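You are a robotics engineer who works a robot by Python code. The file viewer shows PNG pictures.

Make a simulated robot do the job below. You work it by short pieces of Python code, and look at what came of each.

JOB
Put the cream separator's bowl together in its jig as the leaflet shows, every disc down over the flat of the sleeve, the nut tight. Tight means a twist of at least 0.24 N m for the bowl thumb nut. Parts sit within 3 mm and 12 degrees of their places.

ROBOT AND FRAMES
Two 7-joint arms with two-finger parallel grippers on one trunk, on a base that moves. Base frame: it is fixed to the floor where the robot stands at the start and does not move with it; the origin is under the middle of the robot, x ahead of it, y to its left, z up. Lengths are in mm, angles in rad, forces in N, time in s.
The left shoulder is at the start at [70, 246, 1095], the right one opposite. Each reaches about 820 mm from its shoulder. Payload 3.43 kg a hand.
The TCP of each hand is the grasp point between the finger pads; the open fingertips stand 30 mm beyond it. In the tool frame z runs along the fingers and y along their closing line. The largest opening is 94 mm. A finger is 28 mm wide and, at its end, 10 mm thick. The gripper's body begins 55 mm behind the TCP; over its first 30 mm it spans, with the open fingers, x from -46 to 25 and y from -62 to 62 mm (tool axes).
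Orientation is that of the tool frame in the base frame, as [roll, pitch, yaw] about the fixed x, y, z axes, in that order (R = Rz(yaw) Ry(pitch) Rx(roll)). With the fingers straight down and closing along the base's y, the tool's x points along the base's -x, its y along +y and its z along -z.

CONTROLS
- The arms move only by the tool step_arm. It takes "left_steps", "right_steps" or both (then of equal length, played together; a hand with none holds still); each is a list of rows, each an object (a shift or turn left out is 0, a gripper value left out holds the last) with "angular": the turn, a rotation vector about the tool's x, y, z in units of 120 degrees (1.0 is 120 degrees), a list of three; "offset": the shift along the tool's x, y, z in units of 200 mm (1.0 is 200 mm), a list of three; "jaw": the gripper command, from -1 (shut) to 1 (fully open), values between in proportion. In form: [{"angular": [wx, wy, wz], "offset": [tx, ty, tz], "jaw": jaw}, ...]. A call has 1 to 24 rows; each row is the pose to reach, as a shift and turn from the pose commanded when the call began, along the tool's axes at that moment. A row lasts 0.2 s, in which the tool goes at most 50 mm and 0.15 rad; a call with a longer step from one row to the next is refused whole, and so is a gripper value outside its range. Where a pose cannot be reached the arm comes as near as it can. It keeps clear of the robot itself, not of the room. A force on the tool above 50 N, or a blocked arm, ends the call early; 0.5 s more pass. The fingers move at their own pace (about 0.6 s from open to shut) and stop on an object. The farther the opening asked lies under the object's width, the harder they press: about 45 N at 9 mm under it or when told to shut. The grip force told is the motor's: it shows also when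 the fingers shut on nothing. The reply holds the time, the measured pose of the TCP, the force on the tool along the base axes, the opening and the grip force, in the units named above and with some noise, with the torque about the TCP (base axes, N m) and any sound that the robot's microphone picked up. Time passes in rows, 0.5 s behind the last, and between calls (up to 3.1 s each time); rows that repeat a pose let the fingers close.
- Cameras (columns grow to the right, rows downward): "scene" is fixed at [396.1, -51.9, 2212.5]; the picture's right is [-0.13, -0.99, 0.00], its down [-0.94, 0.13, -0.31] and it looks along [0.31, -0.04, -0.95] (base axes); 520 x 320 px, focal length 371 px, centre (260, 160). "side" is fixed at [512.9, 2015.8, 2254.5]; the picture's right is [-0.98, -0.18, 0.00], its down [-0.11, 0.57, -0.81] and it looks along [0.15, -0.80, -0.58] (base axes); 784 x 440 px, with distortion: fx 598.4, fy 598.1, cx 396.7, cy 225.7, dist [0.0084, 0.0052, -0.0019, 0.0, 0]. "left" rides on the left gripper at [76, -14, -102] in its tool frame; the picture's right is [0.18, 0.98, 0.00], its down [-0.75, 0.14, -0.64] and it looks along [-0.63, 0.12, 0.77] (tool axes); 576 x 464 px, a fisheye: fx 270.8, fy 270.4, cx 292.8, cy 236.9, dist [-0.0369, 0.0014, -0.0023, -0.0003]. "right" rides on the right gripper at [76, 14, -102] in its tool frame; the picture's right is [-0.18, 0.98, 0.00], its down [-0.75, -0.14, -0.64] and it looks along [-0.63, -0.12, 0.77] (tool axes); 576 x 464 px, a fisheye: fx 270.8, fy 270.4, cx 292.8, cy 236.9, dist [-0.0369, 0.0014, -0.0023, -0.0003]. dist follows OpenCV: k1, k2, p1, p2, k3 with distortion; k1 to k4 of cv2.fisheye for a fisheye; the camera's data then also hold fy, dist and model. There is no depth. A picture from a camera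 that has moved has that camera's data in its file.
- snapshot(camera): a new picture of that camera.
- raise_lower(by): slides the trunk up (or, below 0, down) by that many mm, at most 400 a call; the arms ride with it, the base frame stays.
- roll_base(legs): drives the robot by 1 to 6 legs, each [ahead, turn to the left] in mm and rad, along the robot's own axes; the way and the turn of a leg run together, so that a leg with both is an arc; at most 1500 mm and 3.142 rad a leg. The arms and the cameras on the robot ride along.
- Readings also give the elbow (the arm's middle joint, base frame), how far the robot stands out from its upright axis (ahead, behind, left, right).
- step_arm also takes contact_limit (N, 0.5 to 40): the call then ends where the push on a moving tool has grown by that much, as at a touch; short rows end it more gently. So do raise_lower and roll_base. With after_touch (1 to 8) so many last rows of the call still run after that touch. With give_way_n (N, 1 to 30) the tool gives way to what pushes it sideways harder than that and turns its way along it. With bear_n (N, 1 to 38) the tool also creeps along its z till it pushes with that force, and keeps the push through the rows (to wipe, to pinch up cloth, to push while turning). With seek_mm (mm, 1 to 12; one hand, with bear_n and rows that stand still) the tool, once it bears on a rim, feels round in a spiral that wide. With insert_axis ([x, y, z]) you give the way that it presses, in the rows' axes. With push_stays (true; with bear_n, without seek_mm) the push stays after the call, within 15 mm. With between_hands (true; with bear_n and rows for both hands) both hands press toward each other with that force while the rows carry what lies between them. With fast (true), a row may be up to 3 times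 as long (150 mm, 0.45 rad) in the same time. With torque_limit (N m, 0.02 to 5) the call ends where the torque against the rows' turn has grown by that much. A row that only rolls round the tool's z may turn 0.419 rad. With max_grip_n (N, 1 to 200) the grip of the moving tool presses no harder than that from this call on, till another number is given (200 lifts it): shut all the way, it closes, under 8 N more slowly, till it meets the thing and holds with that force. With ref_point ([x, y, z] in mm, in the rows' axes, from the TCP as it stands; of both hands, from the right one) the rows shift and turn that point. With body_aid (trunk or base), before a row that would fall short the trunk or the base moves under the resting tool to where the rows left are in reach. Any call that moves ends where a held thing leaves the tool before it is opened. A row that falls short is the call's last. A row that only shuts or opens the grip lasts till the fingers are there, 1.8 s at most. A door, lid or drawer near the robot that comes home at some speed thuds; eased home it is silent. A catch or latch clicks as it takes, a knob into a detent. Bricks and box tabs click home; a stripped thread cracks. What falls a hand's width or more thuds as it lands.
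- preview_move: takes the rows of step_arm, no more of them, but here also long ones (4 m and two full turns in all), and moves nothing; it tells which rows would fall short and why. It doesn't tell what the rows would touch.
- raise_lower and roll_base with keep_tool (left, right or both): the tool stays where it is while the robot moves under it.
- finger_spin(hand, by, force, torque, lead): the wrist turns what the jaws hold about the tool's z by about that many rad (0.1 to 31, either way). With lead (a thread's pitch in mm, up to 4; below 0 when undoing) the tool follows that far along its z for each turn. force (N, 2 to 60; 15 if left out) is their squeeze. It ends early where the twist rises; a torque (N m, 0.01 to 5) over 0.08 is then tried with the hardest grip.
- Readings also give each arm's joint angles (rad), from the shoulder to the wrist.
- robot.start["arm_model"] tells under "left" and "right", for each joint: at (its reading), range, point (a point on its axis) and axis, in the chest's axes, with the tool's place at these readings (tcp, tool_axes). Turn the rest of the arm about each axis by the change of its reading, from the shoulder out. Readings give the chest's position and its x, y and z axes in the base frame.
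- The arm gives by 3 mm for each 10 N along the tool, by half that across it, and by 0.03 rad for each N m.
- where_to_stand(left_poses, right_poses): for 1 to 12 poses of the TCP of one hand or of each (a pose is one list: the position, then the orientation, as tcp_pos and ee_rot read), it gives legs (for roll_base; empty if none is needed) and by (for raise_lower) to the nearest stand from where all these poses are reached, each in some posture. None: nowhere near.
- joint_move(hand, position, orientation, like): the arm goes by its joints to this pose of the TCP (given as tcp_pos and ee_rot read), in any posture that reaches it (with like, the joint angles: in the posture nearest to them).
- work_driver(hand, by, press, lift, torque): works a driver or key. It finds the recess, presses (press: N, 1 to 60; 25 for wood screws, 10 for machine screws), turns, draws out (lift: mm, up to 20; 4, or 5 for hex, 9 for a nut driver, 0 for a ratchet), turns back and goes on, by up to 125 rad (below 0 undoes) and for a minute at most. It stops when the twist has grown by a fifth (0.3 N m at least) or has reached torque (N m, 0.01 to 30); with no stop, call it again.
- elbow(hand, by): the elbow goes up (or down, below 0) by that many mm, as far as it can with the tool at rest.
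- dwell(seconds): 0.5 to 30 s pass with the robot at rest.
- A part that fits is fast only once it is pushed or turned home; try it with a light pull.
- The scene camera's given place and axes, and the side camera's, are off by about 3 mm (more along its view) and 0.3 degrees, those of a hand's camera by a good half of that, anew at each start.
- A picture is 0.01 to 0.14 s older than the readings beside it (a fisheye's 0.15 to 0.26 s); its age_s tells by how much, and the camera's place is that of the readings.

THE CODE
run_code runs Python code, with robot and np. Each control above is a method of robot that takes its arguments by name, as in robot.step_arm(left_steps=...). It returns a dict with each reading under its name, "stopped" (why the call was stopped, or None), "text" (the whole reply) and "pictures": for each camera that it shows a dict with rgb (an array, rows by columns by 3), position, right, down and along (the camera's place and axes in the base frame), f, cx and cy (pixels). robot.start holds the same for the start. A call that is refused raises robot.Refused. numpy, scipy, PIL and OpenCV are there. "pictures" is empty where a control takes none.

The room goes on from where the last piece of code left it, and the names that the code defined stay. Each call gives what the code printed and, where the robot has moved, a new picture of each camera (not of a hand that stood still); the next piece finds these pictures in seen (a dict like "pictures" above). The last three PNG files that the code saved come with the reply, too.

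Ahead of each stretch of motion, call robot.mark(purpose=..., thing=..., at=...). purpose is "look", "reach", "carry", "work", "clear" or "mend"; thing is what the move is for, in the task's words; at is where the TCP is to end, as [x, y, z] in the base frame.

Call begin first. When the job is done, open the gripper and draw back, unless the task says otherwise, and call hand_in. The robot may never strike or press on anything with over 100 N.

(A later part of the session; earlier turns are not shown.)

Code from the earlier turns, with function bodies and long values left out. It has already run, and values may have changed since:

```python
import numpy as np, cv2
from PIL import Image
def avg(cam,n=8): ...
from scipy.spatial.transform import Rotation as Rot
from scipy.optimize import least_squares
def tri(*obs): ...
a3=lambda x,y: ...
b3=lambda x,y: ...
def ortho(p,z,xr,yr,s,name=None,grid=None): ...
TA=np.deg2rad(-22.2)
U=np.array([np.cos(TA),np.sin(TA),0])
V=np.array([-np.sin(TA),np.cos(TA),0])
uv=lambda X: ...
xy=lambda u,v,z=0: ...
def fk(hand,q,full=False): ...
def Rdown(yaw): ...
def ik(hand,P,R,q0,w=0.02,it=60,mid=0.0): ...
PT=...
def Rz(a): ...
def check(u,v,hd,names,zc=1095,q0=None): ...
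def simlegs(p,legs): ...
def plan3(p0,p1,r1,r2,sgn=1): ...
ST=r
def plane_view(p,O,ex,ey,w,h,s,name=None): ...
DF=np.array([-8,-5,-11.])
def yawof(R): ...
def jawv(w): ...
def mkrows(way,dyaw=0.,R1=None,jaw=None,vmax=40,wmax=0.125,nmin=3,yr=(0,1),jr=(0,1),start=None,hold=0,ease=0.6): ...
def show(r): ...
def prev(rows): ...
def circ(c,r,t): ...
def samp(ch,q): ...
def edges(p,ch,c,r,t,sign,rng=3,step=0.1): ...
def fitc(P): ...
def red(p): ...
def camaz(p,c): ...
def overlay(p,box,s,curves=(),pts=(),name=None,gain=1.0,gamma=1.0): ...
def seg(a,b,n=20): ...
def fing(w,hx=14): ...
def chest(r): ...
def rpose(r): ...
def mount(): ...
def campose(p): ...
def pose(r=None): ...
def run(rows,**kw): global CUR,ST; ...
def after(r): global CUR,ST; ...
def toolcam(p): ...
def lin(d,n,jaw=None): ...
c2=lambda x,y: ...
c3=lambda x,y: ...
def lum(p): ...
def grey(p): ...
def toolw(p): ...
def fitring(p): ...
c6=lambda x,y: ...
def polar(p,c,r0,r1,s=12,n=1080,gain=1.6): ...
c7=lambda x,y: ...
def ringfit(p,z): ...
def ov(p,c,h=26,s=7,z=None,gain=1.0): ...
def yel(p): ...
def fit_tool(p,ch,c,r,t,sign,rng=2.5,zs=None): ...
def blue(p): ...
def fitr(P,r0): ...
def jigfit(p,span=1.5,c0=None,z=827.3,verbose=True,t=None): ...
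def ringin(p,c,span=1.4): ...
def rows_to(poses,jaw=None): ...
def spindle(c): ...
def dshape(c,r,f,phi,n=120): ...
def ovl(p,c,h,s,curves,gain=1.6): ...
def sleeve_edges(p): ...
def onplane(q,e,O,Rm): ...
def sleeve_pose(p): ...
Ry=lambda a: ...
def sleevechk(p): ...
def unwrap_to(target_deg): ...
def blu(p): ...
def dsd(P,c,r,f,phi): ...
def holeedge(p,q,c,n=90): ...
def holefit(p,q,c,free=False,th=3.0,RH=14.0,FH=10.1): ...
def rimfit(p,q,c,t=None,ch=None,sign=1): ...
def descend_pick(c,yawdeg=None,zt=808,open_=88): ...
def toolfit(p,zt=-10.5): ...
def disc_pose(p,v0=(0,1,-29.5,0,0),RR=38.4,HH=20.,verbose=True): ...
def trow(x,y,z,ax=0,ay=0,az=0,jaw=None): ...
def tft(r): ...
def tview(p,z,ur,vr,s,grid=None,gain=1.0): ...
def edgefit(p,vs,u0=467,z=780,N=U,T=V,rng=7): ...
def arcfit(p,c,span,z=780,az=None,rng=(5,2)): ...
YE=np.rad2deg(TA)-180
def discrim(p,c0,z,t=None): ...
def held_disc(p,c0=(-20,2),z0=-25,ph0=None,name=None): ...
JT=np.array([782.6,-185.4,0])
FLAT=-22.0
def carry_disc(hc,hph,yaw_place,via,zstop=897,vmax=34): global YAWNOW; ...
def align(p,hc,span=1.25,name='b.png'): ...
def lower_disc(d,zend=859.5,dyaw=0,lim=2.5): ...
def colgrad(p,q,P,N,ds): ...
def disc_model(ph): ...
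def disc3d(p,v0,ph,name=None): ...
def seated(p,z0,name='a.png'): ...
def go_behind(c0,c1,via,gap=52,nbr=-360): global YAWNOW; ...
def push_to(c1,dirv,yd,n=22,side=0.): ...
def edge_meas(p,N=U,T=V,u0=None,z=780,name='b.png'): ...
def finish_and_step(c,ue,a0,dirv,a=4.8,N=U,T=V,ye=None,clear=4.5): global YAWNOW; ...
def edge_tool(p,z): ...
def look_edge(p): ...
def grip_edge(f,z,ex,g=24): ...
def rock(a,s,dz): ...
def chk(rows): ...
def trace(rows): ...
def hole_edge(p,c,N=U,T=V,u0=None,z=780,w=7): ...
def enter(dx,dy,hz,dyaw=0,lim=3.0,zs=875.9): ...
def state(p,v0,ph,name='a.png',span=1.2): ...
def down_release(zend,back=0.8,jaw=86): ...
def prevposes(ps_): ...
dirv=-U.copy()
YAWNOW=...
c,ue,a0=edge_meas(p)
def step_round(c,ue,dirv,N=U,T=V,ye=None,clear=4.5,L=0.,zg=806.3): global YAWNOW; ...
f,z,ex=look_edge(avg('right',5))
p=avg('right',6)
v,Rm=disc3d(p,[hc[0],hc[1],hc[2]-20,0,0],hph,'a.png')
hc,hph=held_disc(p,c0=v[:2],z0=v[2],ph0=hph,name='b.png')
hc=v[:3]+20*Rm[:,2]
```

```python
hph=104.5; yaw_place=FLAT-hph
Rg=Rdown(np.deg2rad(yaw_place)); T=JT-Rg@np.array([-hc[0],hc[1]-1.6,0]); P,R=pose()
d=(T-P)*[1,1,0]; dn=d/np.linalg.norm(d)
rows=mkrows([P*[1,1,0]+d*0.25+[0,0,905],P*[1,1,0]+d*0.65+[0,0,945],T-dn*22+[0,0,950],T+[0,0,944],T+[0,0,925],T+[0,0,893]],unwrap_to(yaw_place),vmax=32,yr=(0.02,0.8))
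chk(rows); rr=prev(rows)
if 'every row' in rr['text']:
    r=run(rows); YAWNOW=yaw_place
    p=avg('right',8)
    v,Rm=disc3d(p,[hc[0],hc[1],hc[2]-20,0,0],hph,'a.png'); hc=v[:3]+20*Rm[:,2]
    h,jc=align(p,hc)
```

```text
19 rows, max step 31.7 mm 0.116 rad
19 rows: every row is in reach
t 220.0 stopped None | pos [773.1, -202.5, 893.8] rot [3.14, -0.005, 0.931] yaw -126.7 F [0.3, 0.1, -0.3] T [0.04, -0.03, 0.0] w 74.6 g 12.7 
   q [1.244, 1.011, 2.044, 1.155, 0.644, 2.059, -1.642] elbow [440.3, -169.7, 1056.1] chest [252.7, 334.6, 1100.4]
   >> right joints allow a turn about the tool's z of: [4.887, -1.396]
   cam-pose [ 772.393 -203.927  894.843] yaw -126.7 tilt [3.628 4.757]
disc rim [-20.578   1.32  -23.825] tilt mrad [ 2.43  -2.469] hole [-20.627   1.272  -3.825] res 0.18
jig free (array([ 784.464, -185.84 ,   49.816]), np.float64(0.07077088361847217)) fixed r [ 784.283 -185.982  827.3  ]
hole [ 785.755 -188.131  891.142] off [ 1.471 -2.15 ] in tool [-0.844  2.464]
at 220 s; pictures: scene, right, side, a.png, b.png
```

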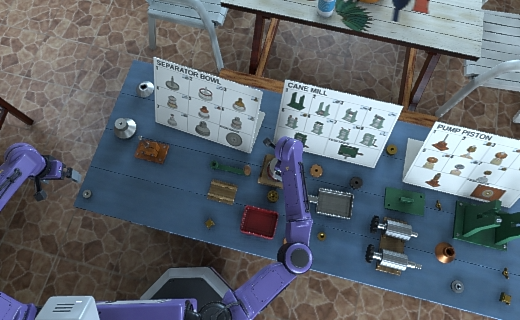

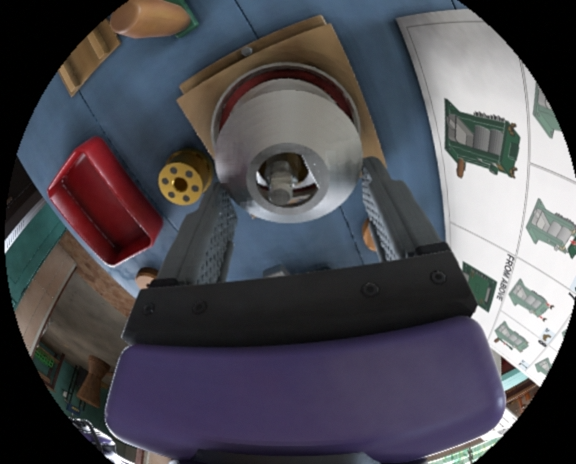

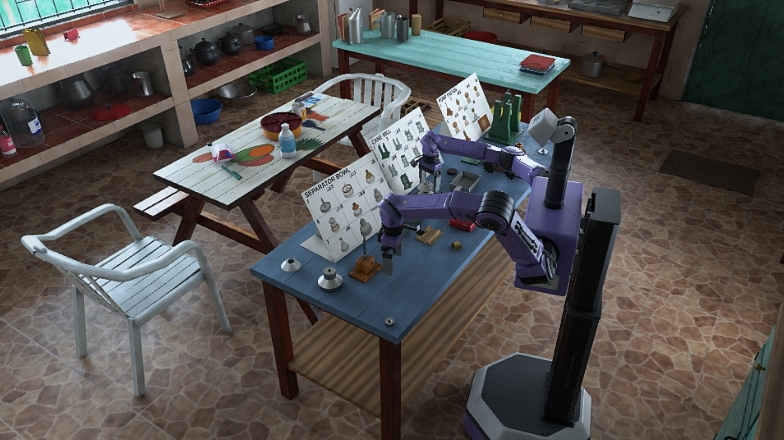

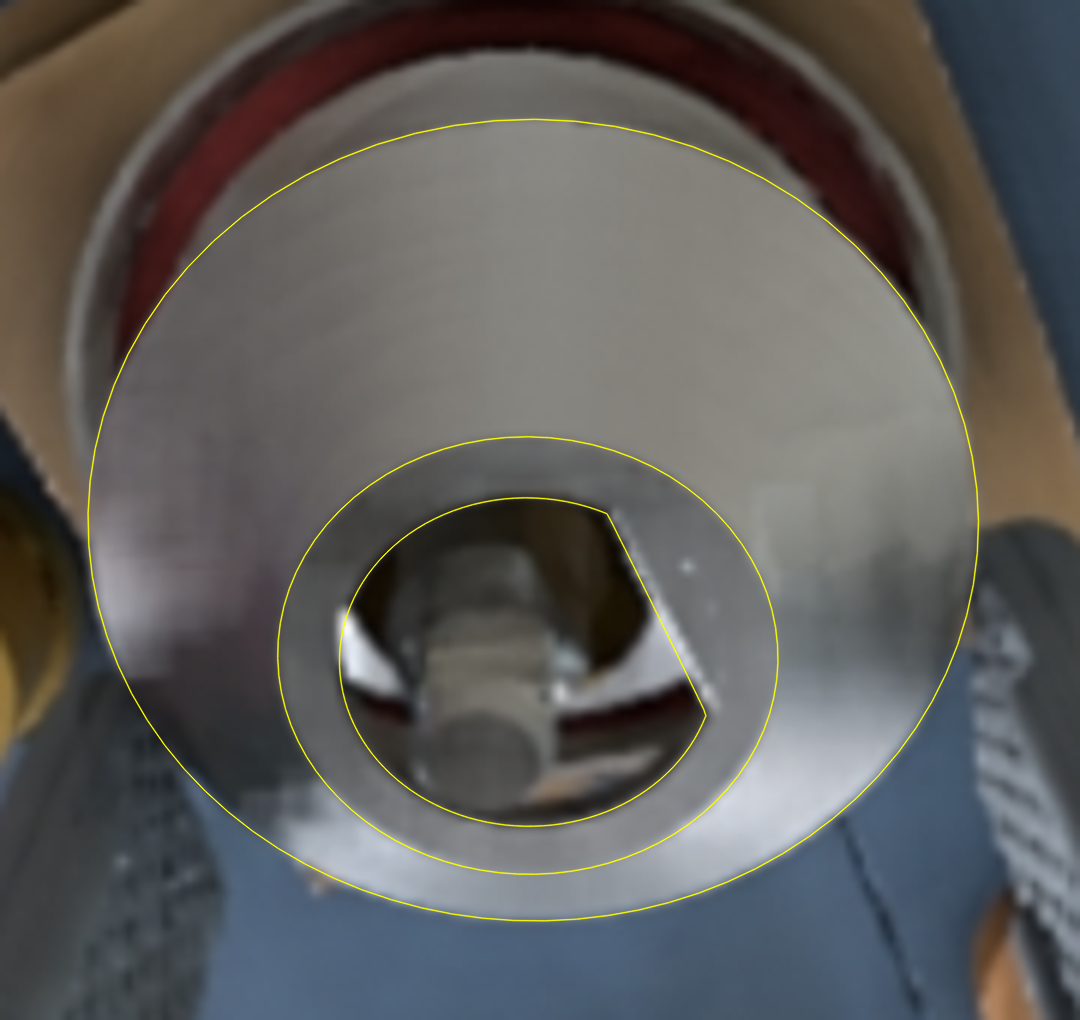

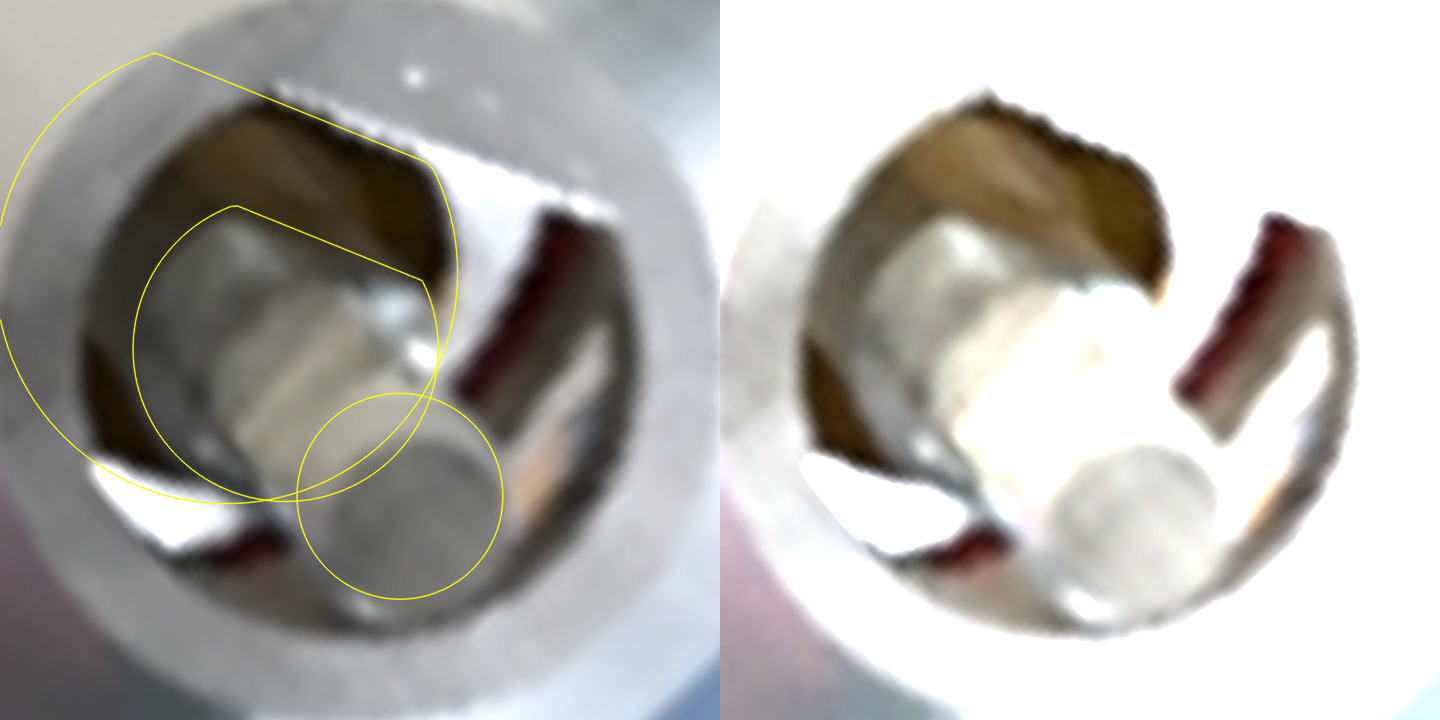

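```python
robot.mark(purpose='carry',thing='disc (fourth) over the sleeve flat',at=[771,-201,863])
P,R=pose(); d=(R[:,0]*1.2-R[:,1]*2.85)*[1,1,0]
r=run(rows_to([(np.r_[(P+d*g)[:2],z],R) for g,z in ((0.4,893.5),(0.85,891.5),(1,889.3),(1,888))]))
p=avg('right',8); h,jc=align(p,hc)
```

```text
t 221.3 stopped None | pos [772.7, -199.2, 885.5] rot [3.14, -0.003, 0.931] yaw -126.7 F [0.4, -0.5, -0.5] T [-0.03, 0.01, 0.0] w 74.6 g 13.5 
   q [1.222, 1.014, 2.049, 1.175, 0.654, 2.039, -1.618] elbow [435.8, -168.0, 1054.5] chest [252.9, 334.6, 1100.4]
   >> right joints allow a turn about the tool's z of: [4.887, -1.396]
   cam-pose [ 772.169 -199.346  886.657] yaw -126.7 tilt [4.884 5.046]
jig free (array([ 785.422, -184.864,   49.817]), np.float64(0.06119045747493601)) fixed r [ 785.253 -185.015  827.3  ]
hole [ 785.521 -183.538  882.977] off [0.268 1.477] in tool [ 1.345 -0.667]
at 221 s; pictures: scene, right, side, b.png
```

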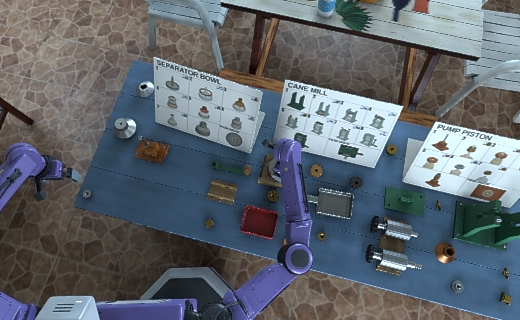

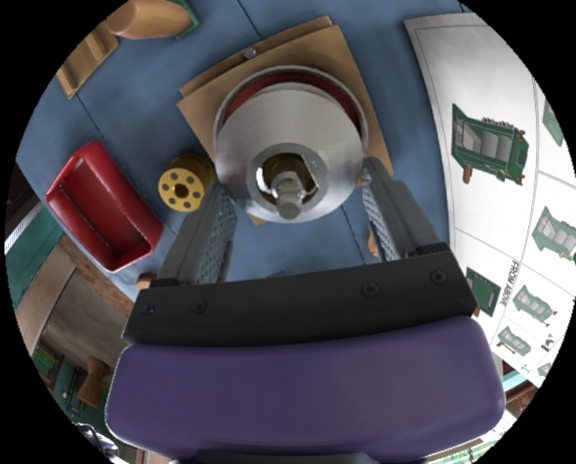

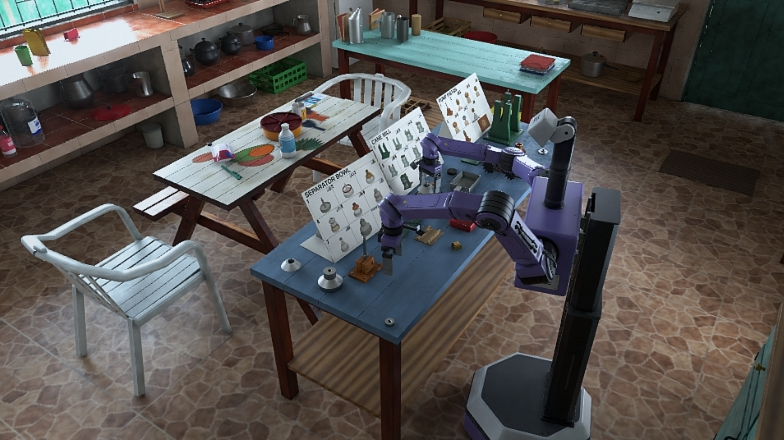

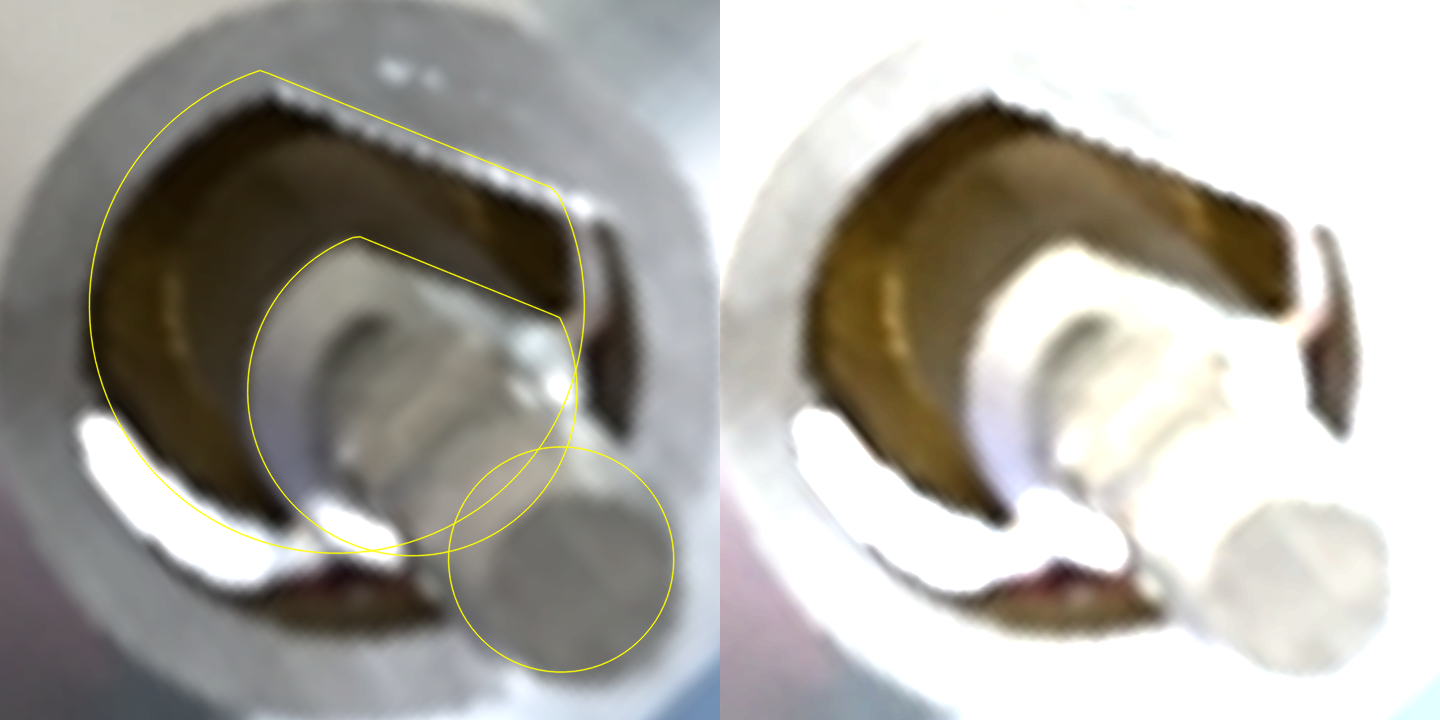

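```python
P,R=pose(); ex=R[:,0]*[1,1,0]; d=(R[:,0]*-0.55+R[:,1]*0.2)*[1,1,0]
r=run(rows_to([(np.r_[(P+d+ex*s)[:2],z],R) for s,z in ((0,885.3),(0,883.7),(0,882.2),(0.3,880.7),(0.6,879.2),(0.6,877.6),(0.4,875.5))]),contact_limit=3)
p=avg('right',6); v,Rm=state(p,v,hph)
```

```text
t 223.1 stopped None | pos [773.2, -199.5, 876.3] rot [3.14, -0.005, 0.929] yaw -126.8 F [0.1, -1.2, -0.3] T [-0.02, -0.04, -0.01] w 74.6 g 12.9 
   q [1.201, 1.011, 2.053, 1.168, 0.665, 2.009, -1.607] elbow [438.9, -169.6, 1047.7] chest [252.9, 334.5, 1100.4]
   >> right joints allow a turn about the tool's z of: [4.712, -1.396]
   cam-pose [ 772.358 -200.47   875.179] yaw -126.7 tilt [4.102 5.473]
disc rim [-20.584   1.372 -23.826] tilt mrad [ 6.916 -1.62 ] hole [-20.616   1.234  -3.827] res 0.21
hole under [ 785.706 -184.654  868.493] off tool [ 0.868 -0.015] axis [-0.009 -0.     1.   ] rim [ 785.853 -184.653  851.494]
at 223 s; pictures: scene, right, side, a.png
```

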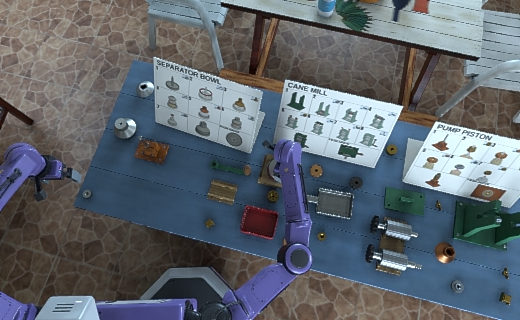

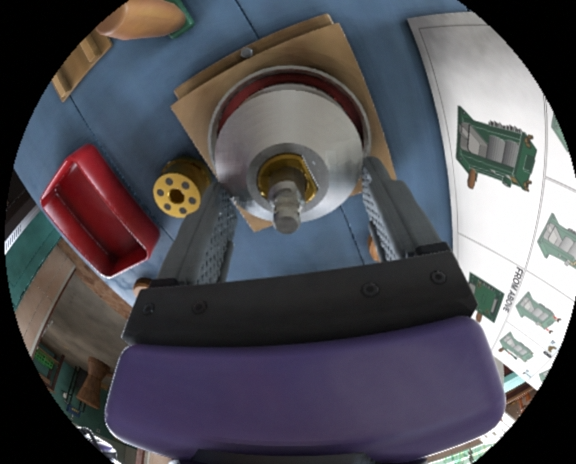

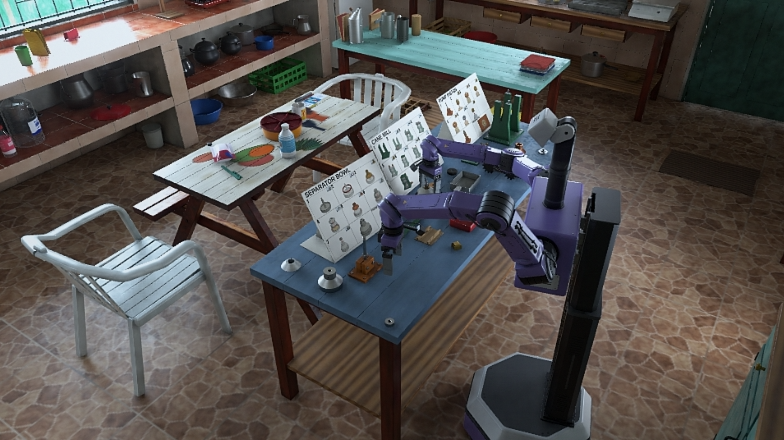

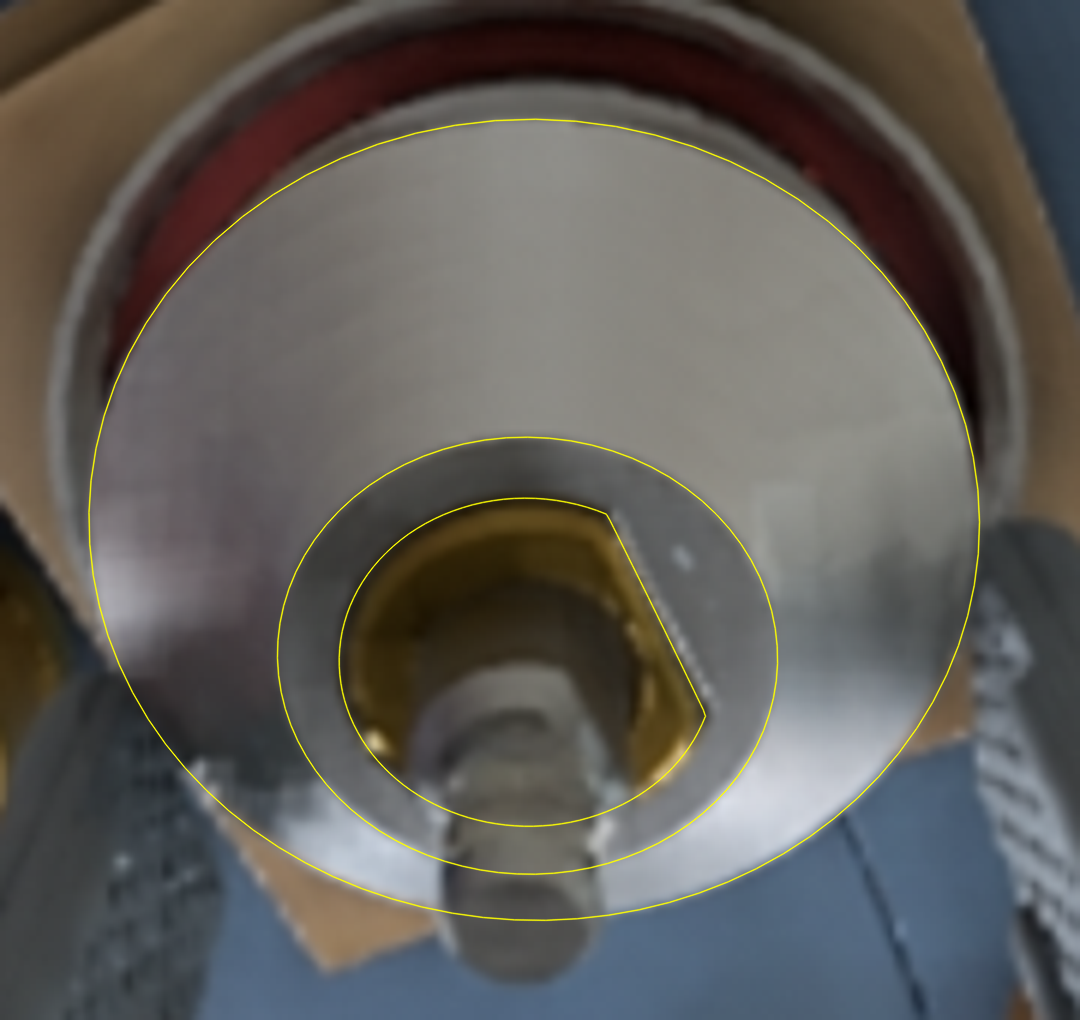

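```python
r=down_release(862.8,back=0)
p=avg('right',4); v,Rm=state(p,v,hph,None)
if abs(v[4])<0.1:
    robot.mark(purpose='clear',thing='disc (fourth)',at=[float(k) for k in pose()[0]])
    r=run([{'jaw':jawv(86)}]); p=avg('right',8); c=seated(p,837.2)
```

```text
t 224.6 stopped None | pos [770.9, -200.4, 863.0] rot [3.14, -0.005, 0.931] yaw -126.7 F [0.0, 0.1, -0.6] T [-0.02, 0.0, 0.0] w 74.6 g 12.9 
   q [1.173, 1.011, 2.056, 1.164, 0.679, 1.972, -1.59] elbow [432.9, -166.3, 1044.6] chest [252.9, 334.6, 1100.4]
   >> right joints allow a turn about the tool's z of: [4.712, -1.396]
   cam-pose [ 771.214 -200.849  862.376] yaw -126.6 tilt [6.559 4.809]
disc rim [-20.713   1.403 -23.234] tilt mrad [1.715 2.47 ] hole [-20.663   1.369  -3.234] res 0.21
hole under [ 784.675 -185.038  856.306] off tool [0.323 0.079] axis [-0.009 -0.006  1.   ] rim [ 784.835 -184.94   839.307]
t 225.2 stopped None | pos [771.1, -200.5, 862.8] rot [3.14, -0.005, 0.929] yaw -126.8 F [0.3, 0.2, 0.4] T [0.02, 0.01, 0.02] w 85.9 g 0.0 
   q [1.173, 1.009, 2.056, 1.162, 0.679, 1.972, -1.59] elbow [437.8, -167.0, 1043.3] chest [252.8, 334.6, 1100.4]
   >> right joints allow a turn about the tool's z of: [4.712, -1.396]
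   cam-pose [ 771.296 -201.004  862.163] yaw -126.6 tilt [6.504 5.113]
jig free (array([ 785.078, -185.114,   49.708]), np.float64(0.062018185383887925)) fixed r [ 784.801 -185.349  827.3  ]
disc rim [-21.146   1.486 -24.798] tilt mrad [ 5.048 -1.963] hole [-21.185   1.385  -4.798] res 0.30
seated rim at [ 785.254 -184.785  837.538] off [0.453 0.564] axis [-0.009 -0.001  1.   ]
at 225 s; pictures: scene, right, side, a.png
```

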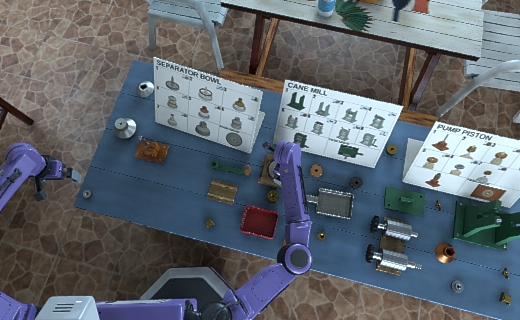

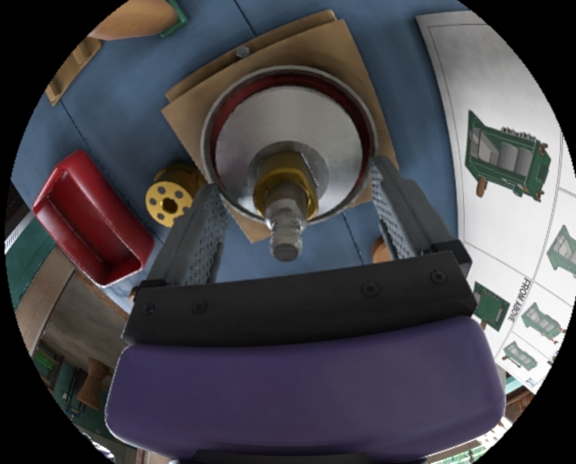

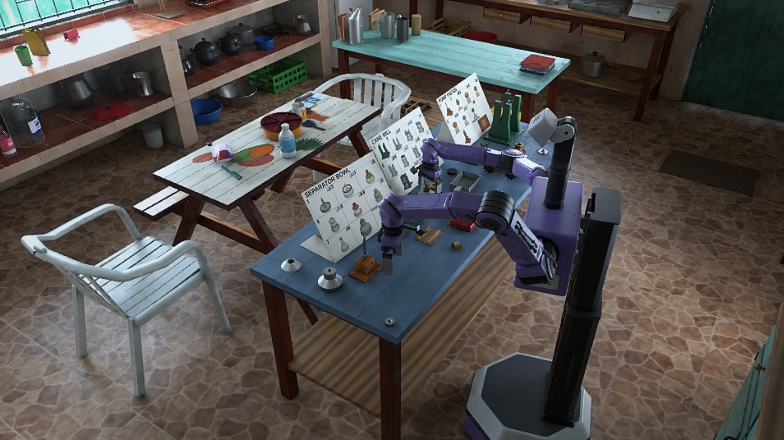

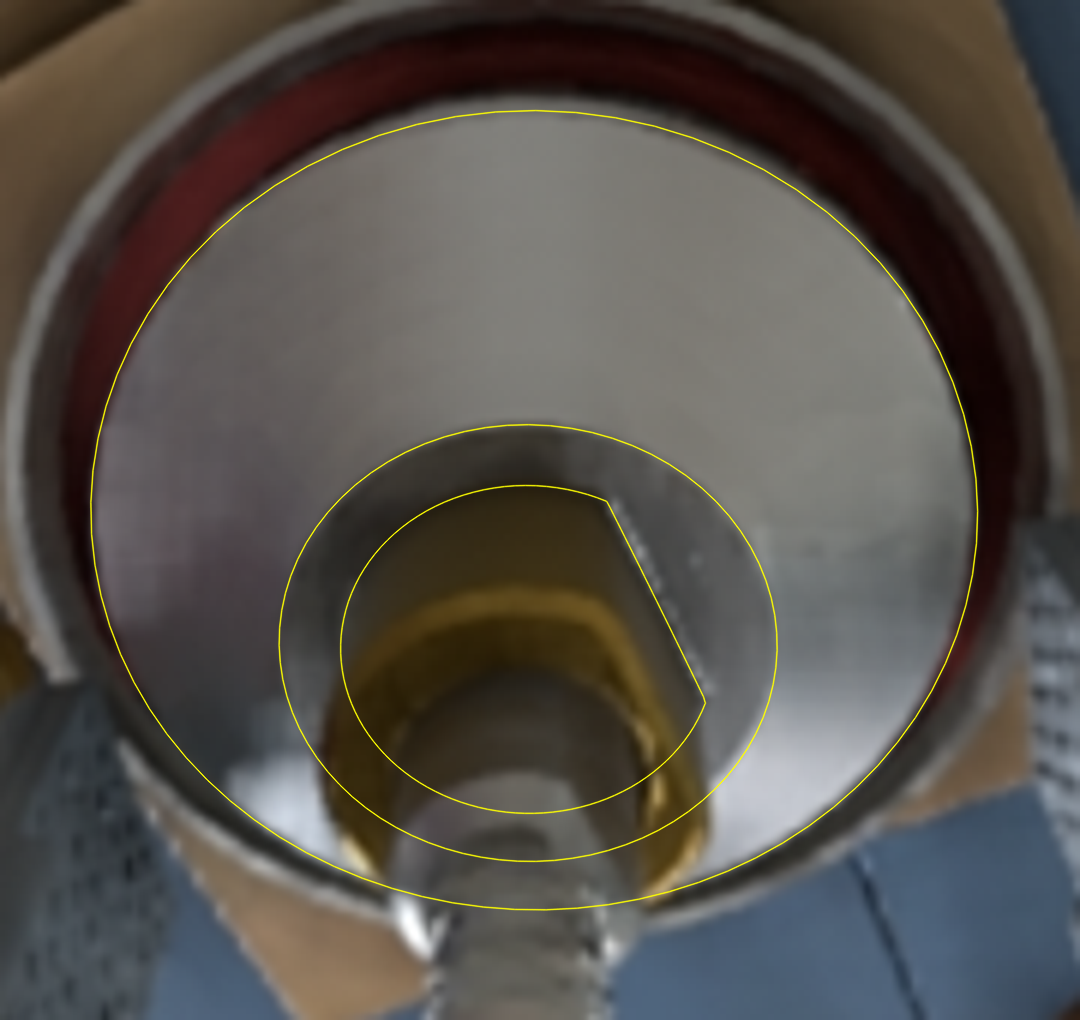

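```python
pl=avg('left',5); ps=avg('scene',3); pd_=avg('side',3)
a=tview(pl,0,(-600,1800),(600,2600),0.35,200); b=tview(ps,11,(-600,1800),(600,2600),0.35,200); c_=tview(pd_,11,(-600,1800),(600,2600),0.35,200)
def lab(im):
    im[:14]=0
    for v_ in range(800,2600,200): cv2.putText(im,str(v_),(int((2600-v_)*0.35)-14,11),0,.4,(0,255,255),1); im[14::8,int((2600-v_)*0.35)]=(0,255,255)
    return im
Image.fromarray(np.hstack([lab(a),lab(b),lab(c_)])).save('a.png')
Image.fromarray(np.hstack([tview(ps,791,(740,1180),(560,960),2,50),tview(pd_,791,(740,1180),(560,960),2,50)])).save('b.png')
```

```text
at 225 s; pictures: b.png
```

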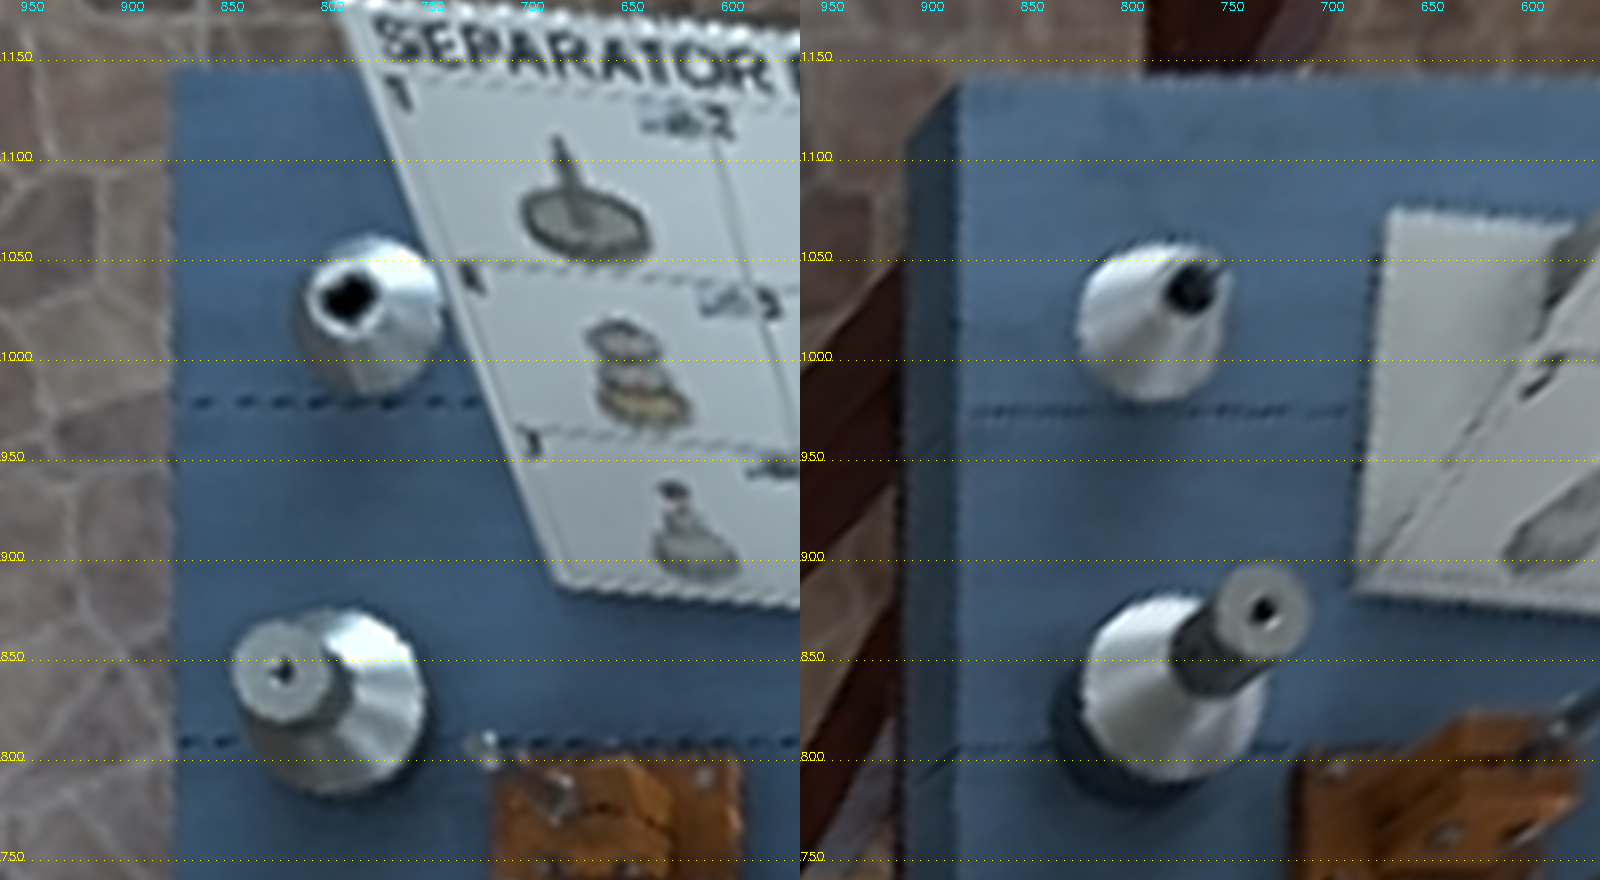

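```python
Image.fromarray(np.hstack([lab(a),lab(b),lab(c_)])).resize((1575,630)).save('c.png')
Image.fromarray(np.hstack([cv2.resize(ps['rgb'][45:135,135:195],None,fx=8,fy=8,interpolation=cv2.INTER_CUBIC),cv2.resize(pd_['rgb'][185:275,280:360],None,fx=8,fy=8,interpolation=cv2.INTER_CUBIC)])).save('b.png')
```

```text
at 225 s; pictures: c.png, b.png
```

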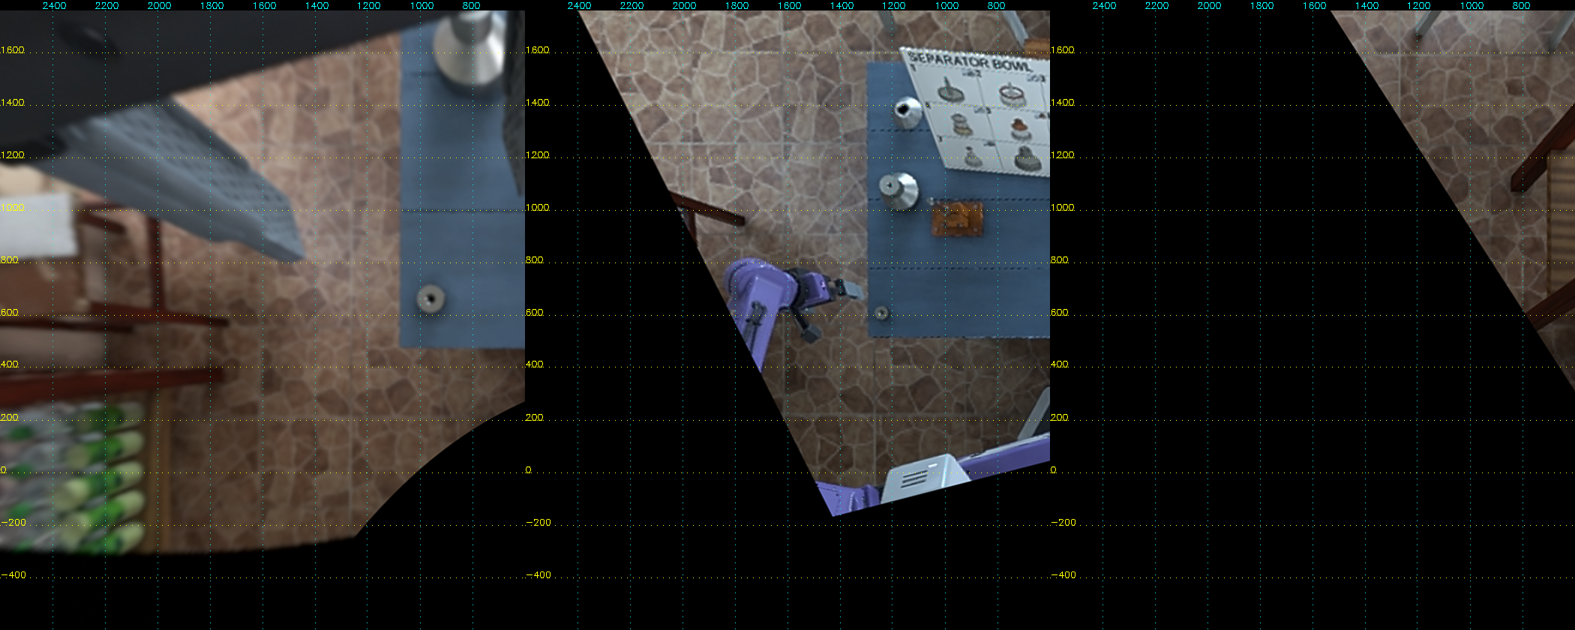

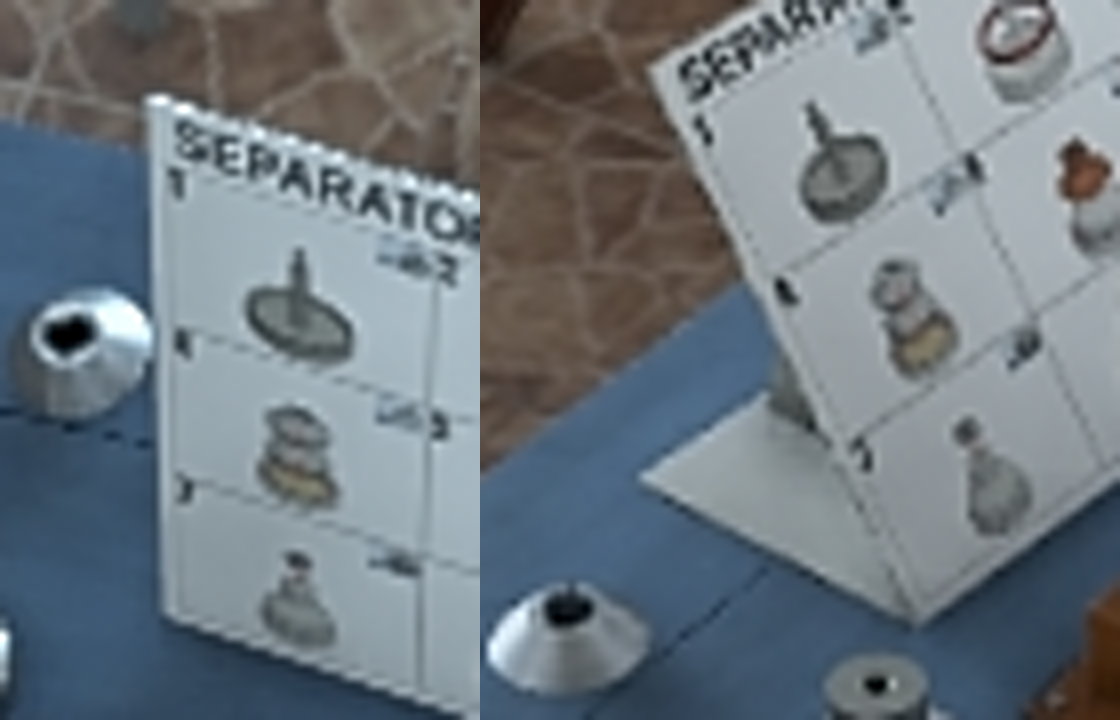

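```python
for a_,b_ in (((153.5,57),(301.3,193.5)),((135+165/8,45+615/8),(280+(915-480)/8,185+625/8))):
    X,e=tri((ps,np.array(a_)),(pd_,np.array(b_))); print(np.round(uv(X+DF)),e)
for a_,b_ in (((124.3,126.8),(329,270.5)),((143.3,86.9),(291,261))):
    X,e=tri((ps,np.array(a_)),(pd_,np.array(b_))); print(np.round(uv(X+DF)),e)
rx,ry,rh=ST['robot x, y, heading']; p0=(rx,ry,rh); B1=xy(192,775,0); p1=(B1[0],B1[1],np.deg2rad(79)+TA)
legs=plan3(p0,p1,70,70); print(legs,[np.round(uv(np.r_[x[:2],0])) for x in simlegs(p0,legs)])
PT['Ab']=xy(1018,775,812); PT['Ag']=xy(1015,891,805); check(192,775,79,['Ab','Ag'],zc=1100)
```

```text
[1030.  660. 1040.] [array([0. , 0.3]), array([-0.3, -0.2])]
[883. 674. 778.] [array([0. , 0.1]), array([-0.1, -0. ])]
[820. 770. 833.] [array([-0.2, -2. ]), array([1.9, 1. ])]
[1016.  771.  797.] [array([0. , 0.2]), array([-0.2, -0.1])]
[[82.01162462297916, 1.1715946374711308], [311.0218869922283, 0.0], [4.987333563684611, -0.07124762233835158]] [array([154., 461.,   0.]), array([191., 770.,   0.]), array([192., 775.,   0.])]
stand [ 470.594  645.004 1100.   ] 0.9913470151327791
Ab [ 157.608 -810.824 -288.   ] R 572 az -81 [ 1.38   1.893  1.293  0.974  1.471  1.461 -2.982] err 0.0 0.148 elbow [   4.627 -530.012    4.323]
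Ag [ 270.905 -785.745 -295.   ] R 576 az -70 [ 1.504  1.677  1.237  0.926  1.391  1.495 -2.982] err 0.0 0.172 elbow [  66.322 -537.256   -9.447]
at 225 s; pictures: none, as the robot has not moved
```

```python
B1=xy(186,775,0)
s=least_squares(lambda z:simlegs(p0,[[70*z[0],z[0]],[z[1],0]])[-1,:2]-B1[:2],[1.1,310]); legs=[[float(70*s.x[0]),float(s.x[0])],[float(s.x[1]),0.]]
print(legs,np.rad2deg(rh+s.x[0]-TA))
P,R=pose(); rad=(P-[rx,ry,0])*[1,1,0]; rad/=np.linalg.norm(rad)
G=P*[1,1,0]-rad*45+[0,0,1000]
robot.mark(purpose='clear',thing='jig',at=[float(k) for k in G])
rows=mkrows([P+[0,0,50],P-rad*6+[0,0,88],G],unwrap_to(-140),jaw=60,vmax=28,yr=(0.5,1),jr=(0.6,1)); assert chk(rows)
r=run(rows); YAWNOW=-140
robot.mark(purpose='reach',thing='disc (fifth)',at=[float(k) for k in xy(1016,728,812)])
r=robot.roll_base(legs=legs); after(r); YAWNOW+=np.rad2deg(s.x[0])
print(r['robot x, y, heading'],uv(np.r_[r['robot x, y, heading'][:2],0]),uv(pose()[0]))
```

```text
[[83.29711271138895, 1.189958753019842], [314.0498672860788, 0.0]] 84.1343743757613
8 rows, max step 24.4 mm 0.075 rad
t 227.5 stopped None | pos [740.1, -168.4, 1000.9] rot [3.136, 0.007, 0.698] yaw -140.0 F [-0.4, 0.3, 0.1] T [-0.02, -0.01, 0.01] w 64.6 g 0.0 
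   q [1.48, 1.115, 1.967, 1.391, 0.555, 2.398, -1.468] elbow [418.5, -181.0, 1096.1] chest [253.0, 332.3, 1097.9]
   >> right joints allow a turn about the tool's z of: [4.887, -1.571]
   cam-pose [ 740.077 -169.235 1001.518] yaw -140.0 tilt [-2.421 -6.558]
t 233.1 stopped None | pos [1123.9, 894.5, 1002.1] rot [-3.139, 0.01, 1.882] yaw -72.2 F [0.5, 0.3, -0.2] T [0.01, -0.02, -0.01] w 60.3 g 0.0 
   q [1.489, 1.112, 1.957, 1.381, 0.559, 2.4, -1.478] elbow [1012.7, 592.9, 1096.0] chest [474.0, 636.4, 1098.2]
   cam-pose [1123.978  894.253 1002.667] yaw -72.2 tilt [-0.655 -7.4  ]
[472.2, 638.9, 1.066] [195.794 769.955   0.   ] [ 702.773 1252.647 1002.667]
at 233 s; pictures: scene, right, left, side
```

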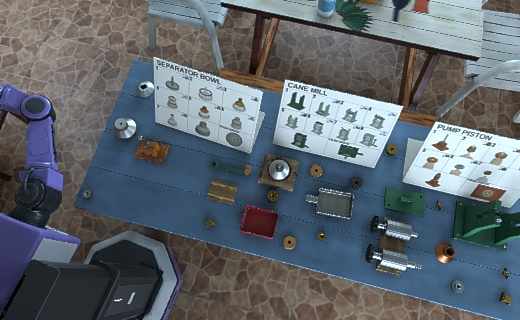

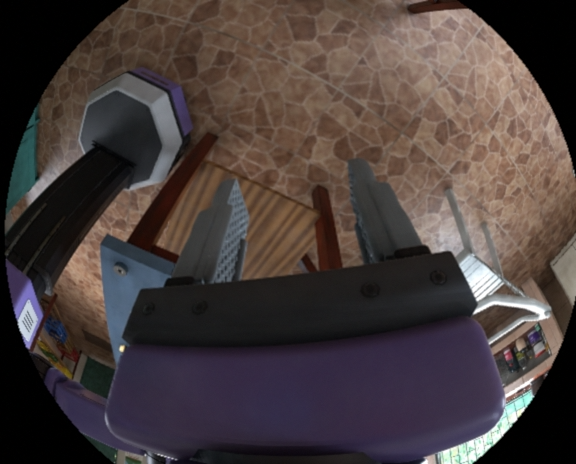

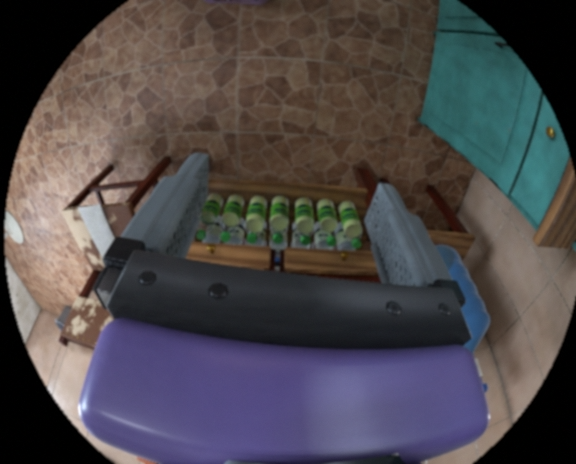

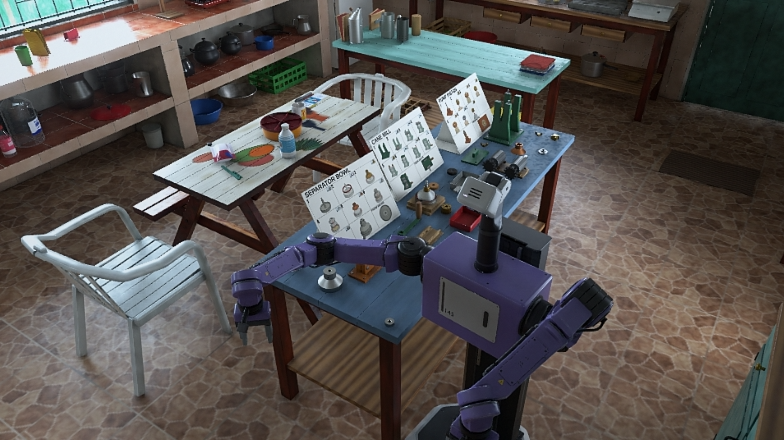

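```python
YA=-112.2; TI=np.deg2rad(12)
def Rlean(yaw,t):
    R=Rdown(np.deg2rad(yaw)); return Rot.from_rotvec(-t*R[:,1]).as_matrix()@R
RA=Rlean(YA,TI); print('tool z in table axes',RA[:,2]@U,RA[:,2]@V,'camera side',RA[:,0]@V)
rows=mkrows([xy(900,1020,965),xy(1005,815,895),xy(1016,745,856)],unwrap_to(YA),R1=RA,jaw=44,vmax=38,yr=(0.0,0.85),jr=(0,0.5))
chk(rows); rr=prev(rows)
if 'every row' in rr['text']:
    r=run(rows); YAWNOW=YA
    p=avg('right',8); P,R=pose(); print(uv(P),'elbow',uv(np.array(r['right_elbow'])))
    Image.fromarray(tview(p,780,(920,1120),(640,900),4,50,1.1)).save('a.png')
```

```text
tool z in table axes 1.1581781399390177e-16 -0.20791169081775931 camera side 0.9781476007338056
21 rows, max step 39.1 mm 0.053 rad
21 rows: every row is in reach
t 238.1 stopped None | pos [1221.7, 306.5, 854.1] rot [-3.141, 0.209, 1.181] yaw -112.3 F [0.0, -0.3, 0.0] T [0.02, 0.04, 0.0] w 45.5 g 0.0 
   q [1.592, 2.066, 1.379, 1.066, 0.887, 1.822, -1.67] elbow [906.5, 353.0, 1090.3] chest [473.9, 637.1, 1099.3]
   >> right joints allow a turn about the tool's z of: [5.585, -1.396]
   cam-pose [1220.395  307.754  855.013] yaw -112.4 tilt [ -79.59 -189.28]
[1013.646  746.055  855.013] elbow [ 705.924  669.345 1090.3  ]
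at 238 s; pictures: scene, right, side, a.png
```

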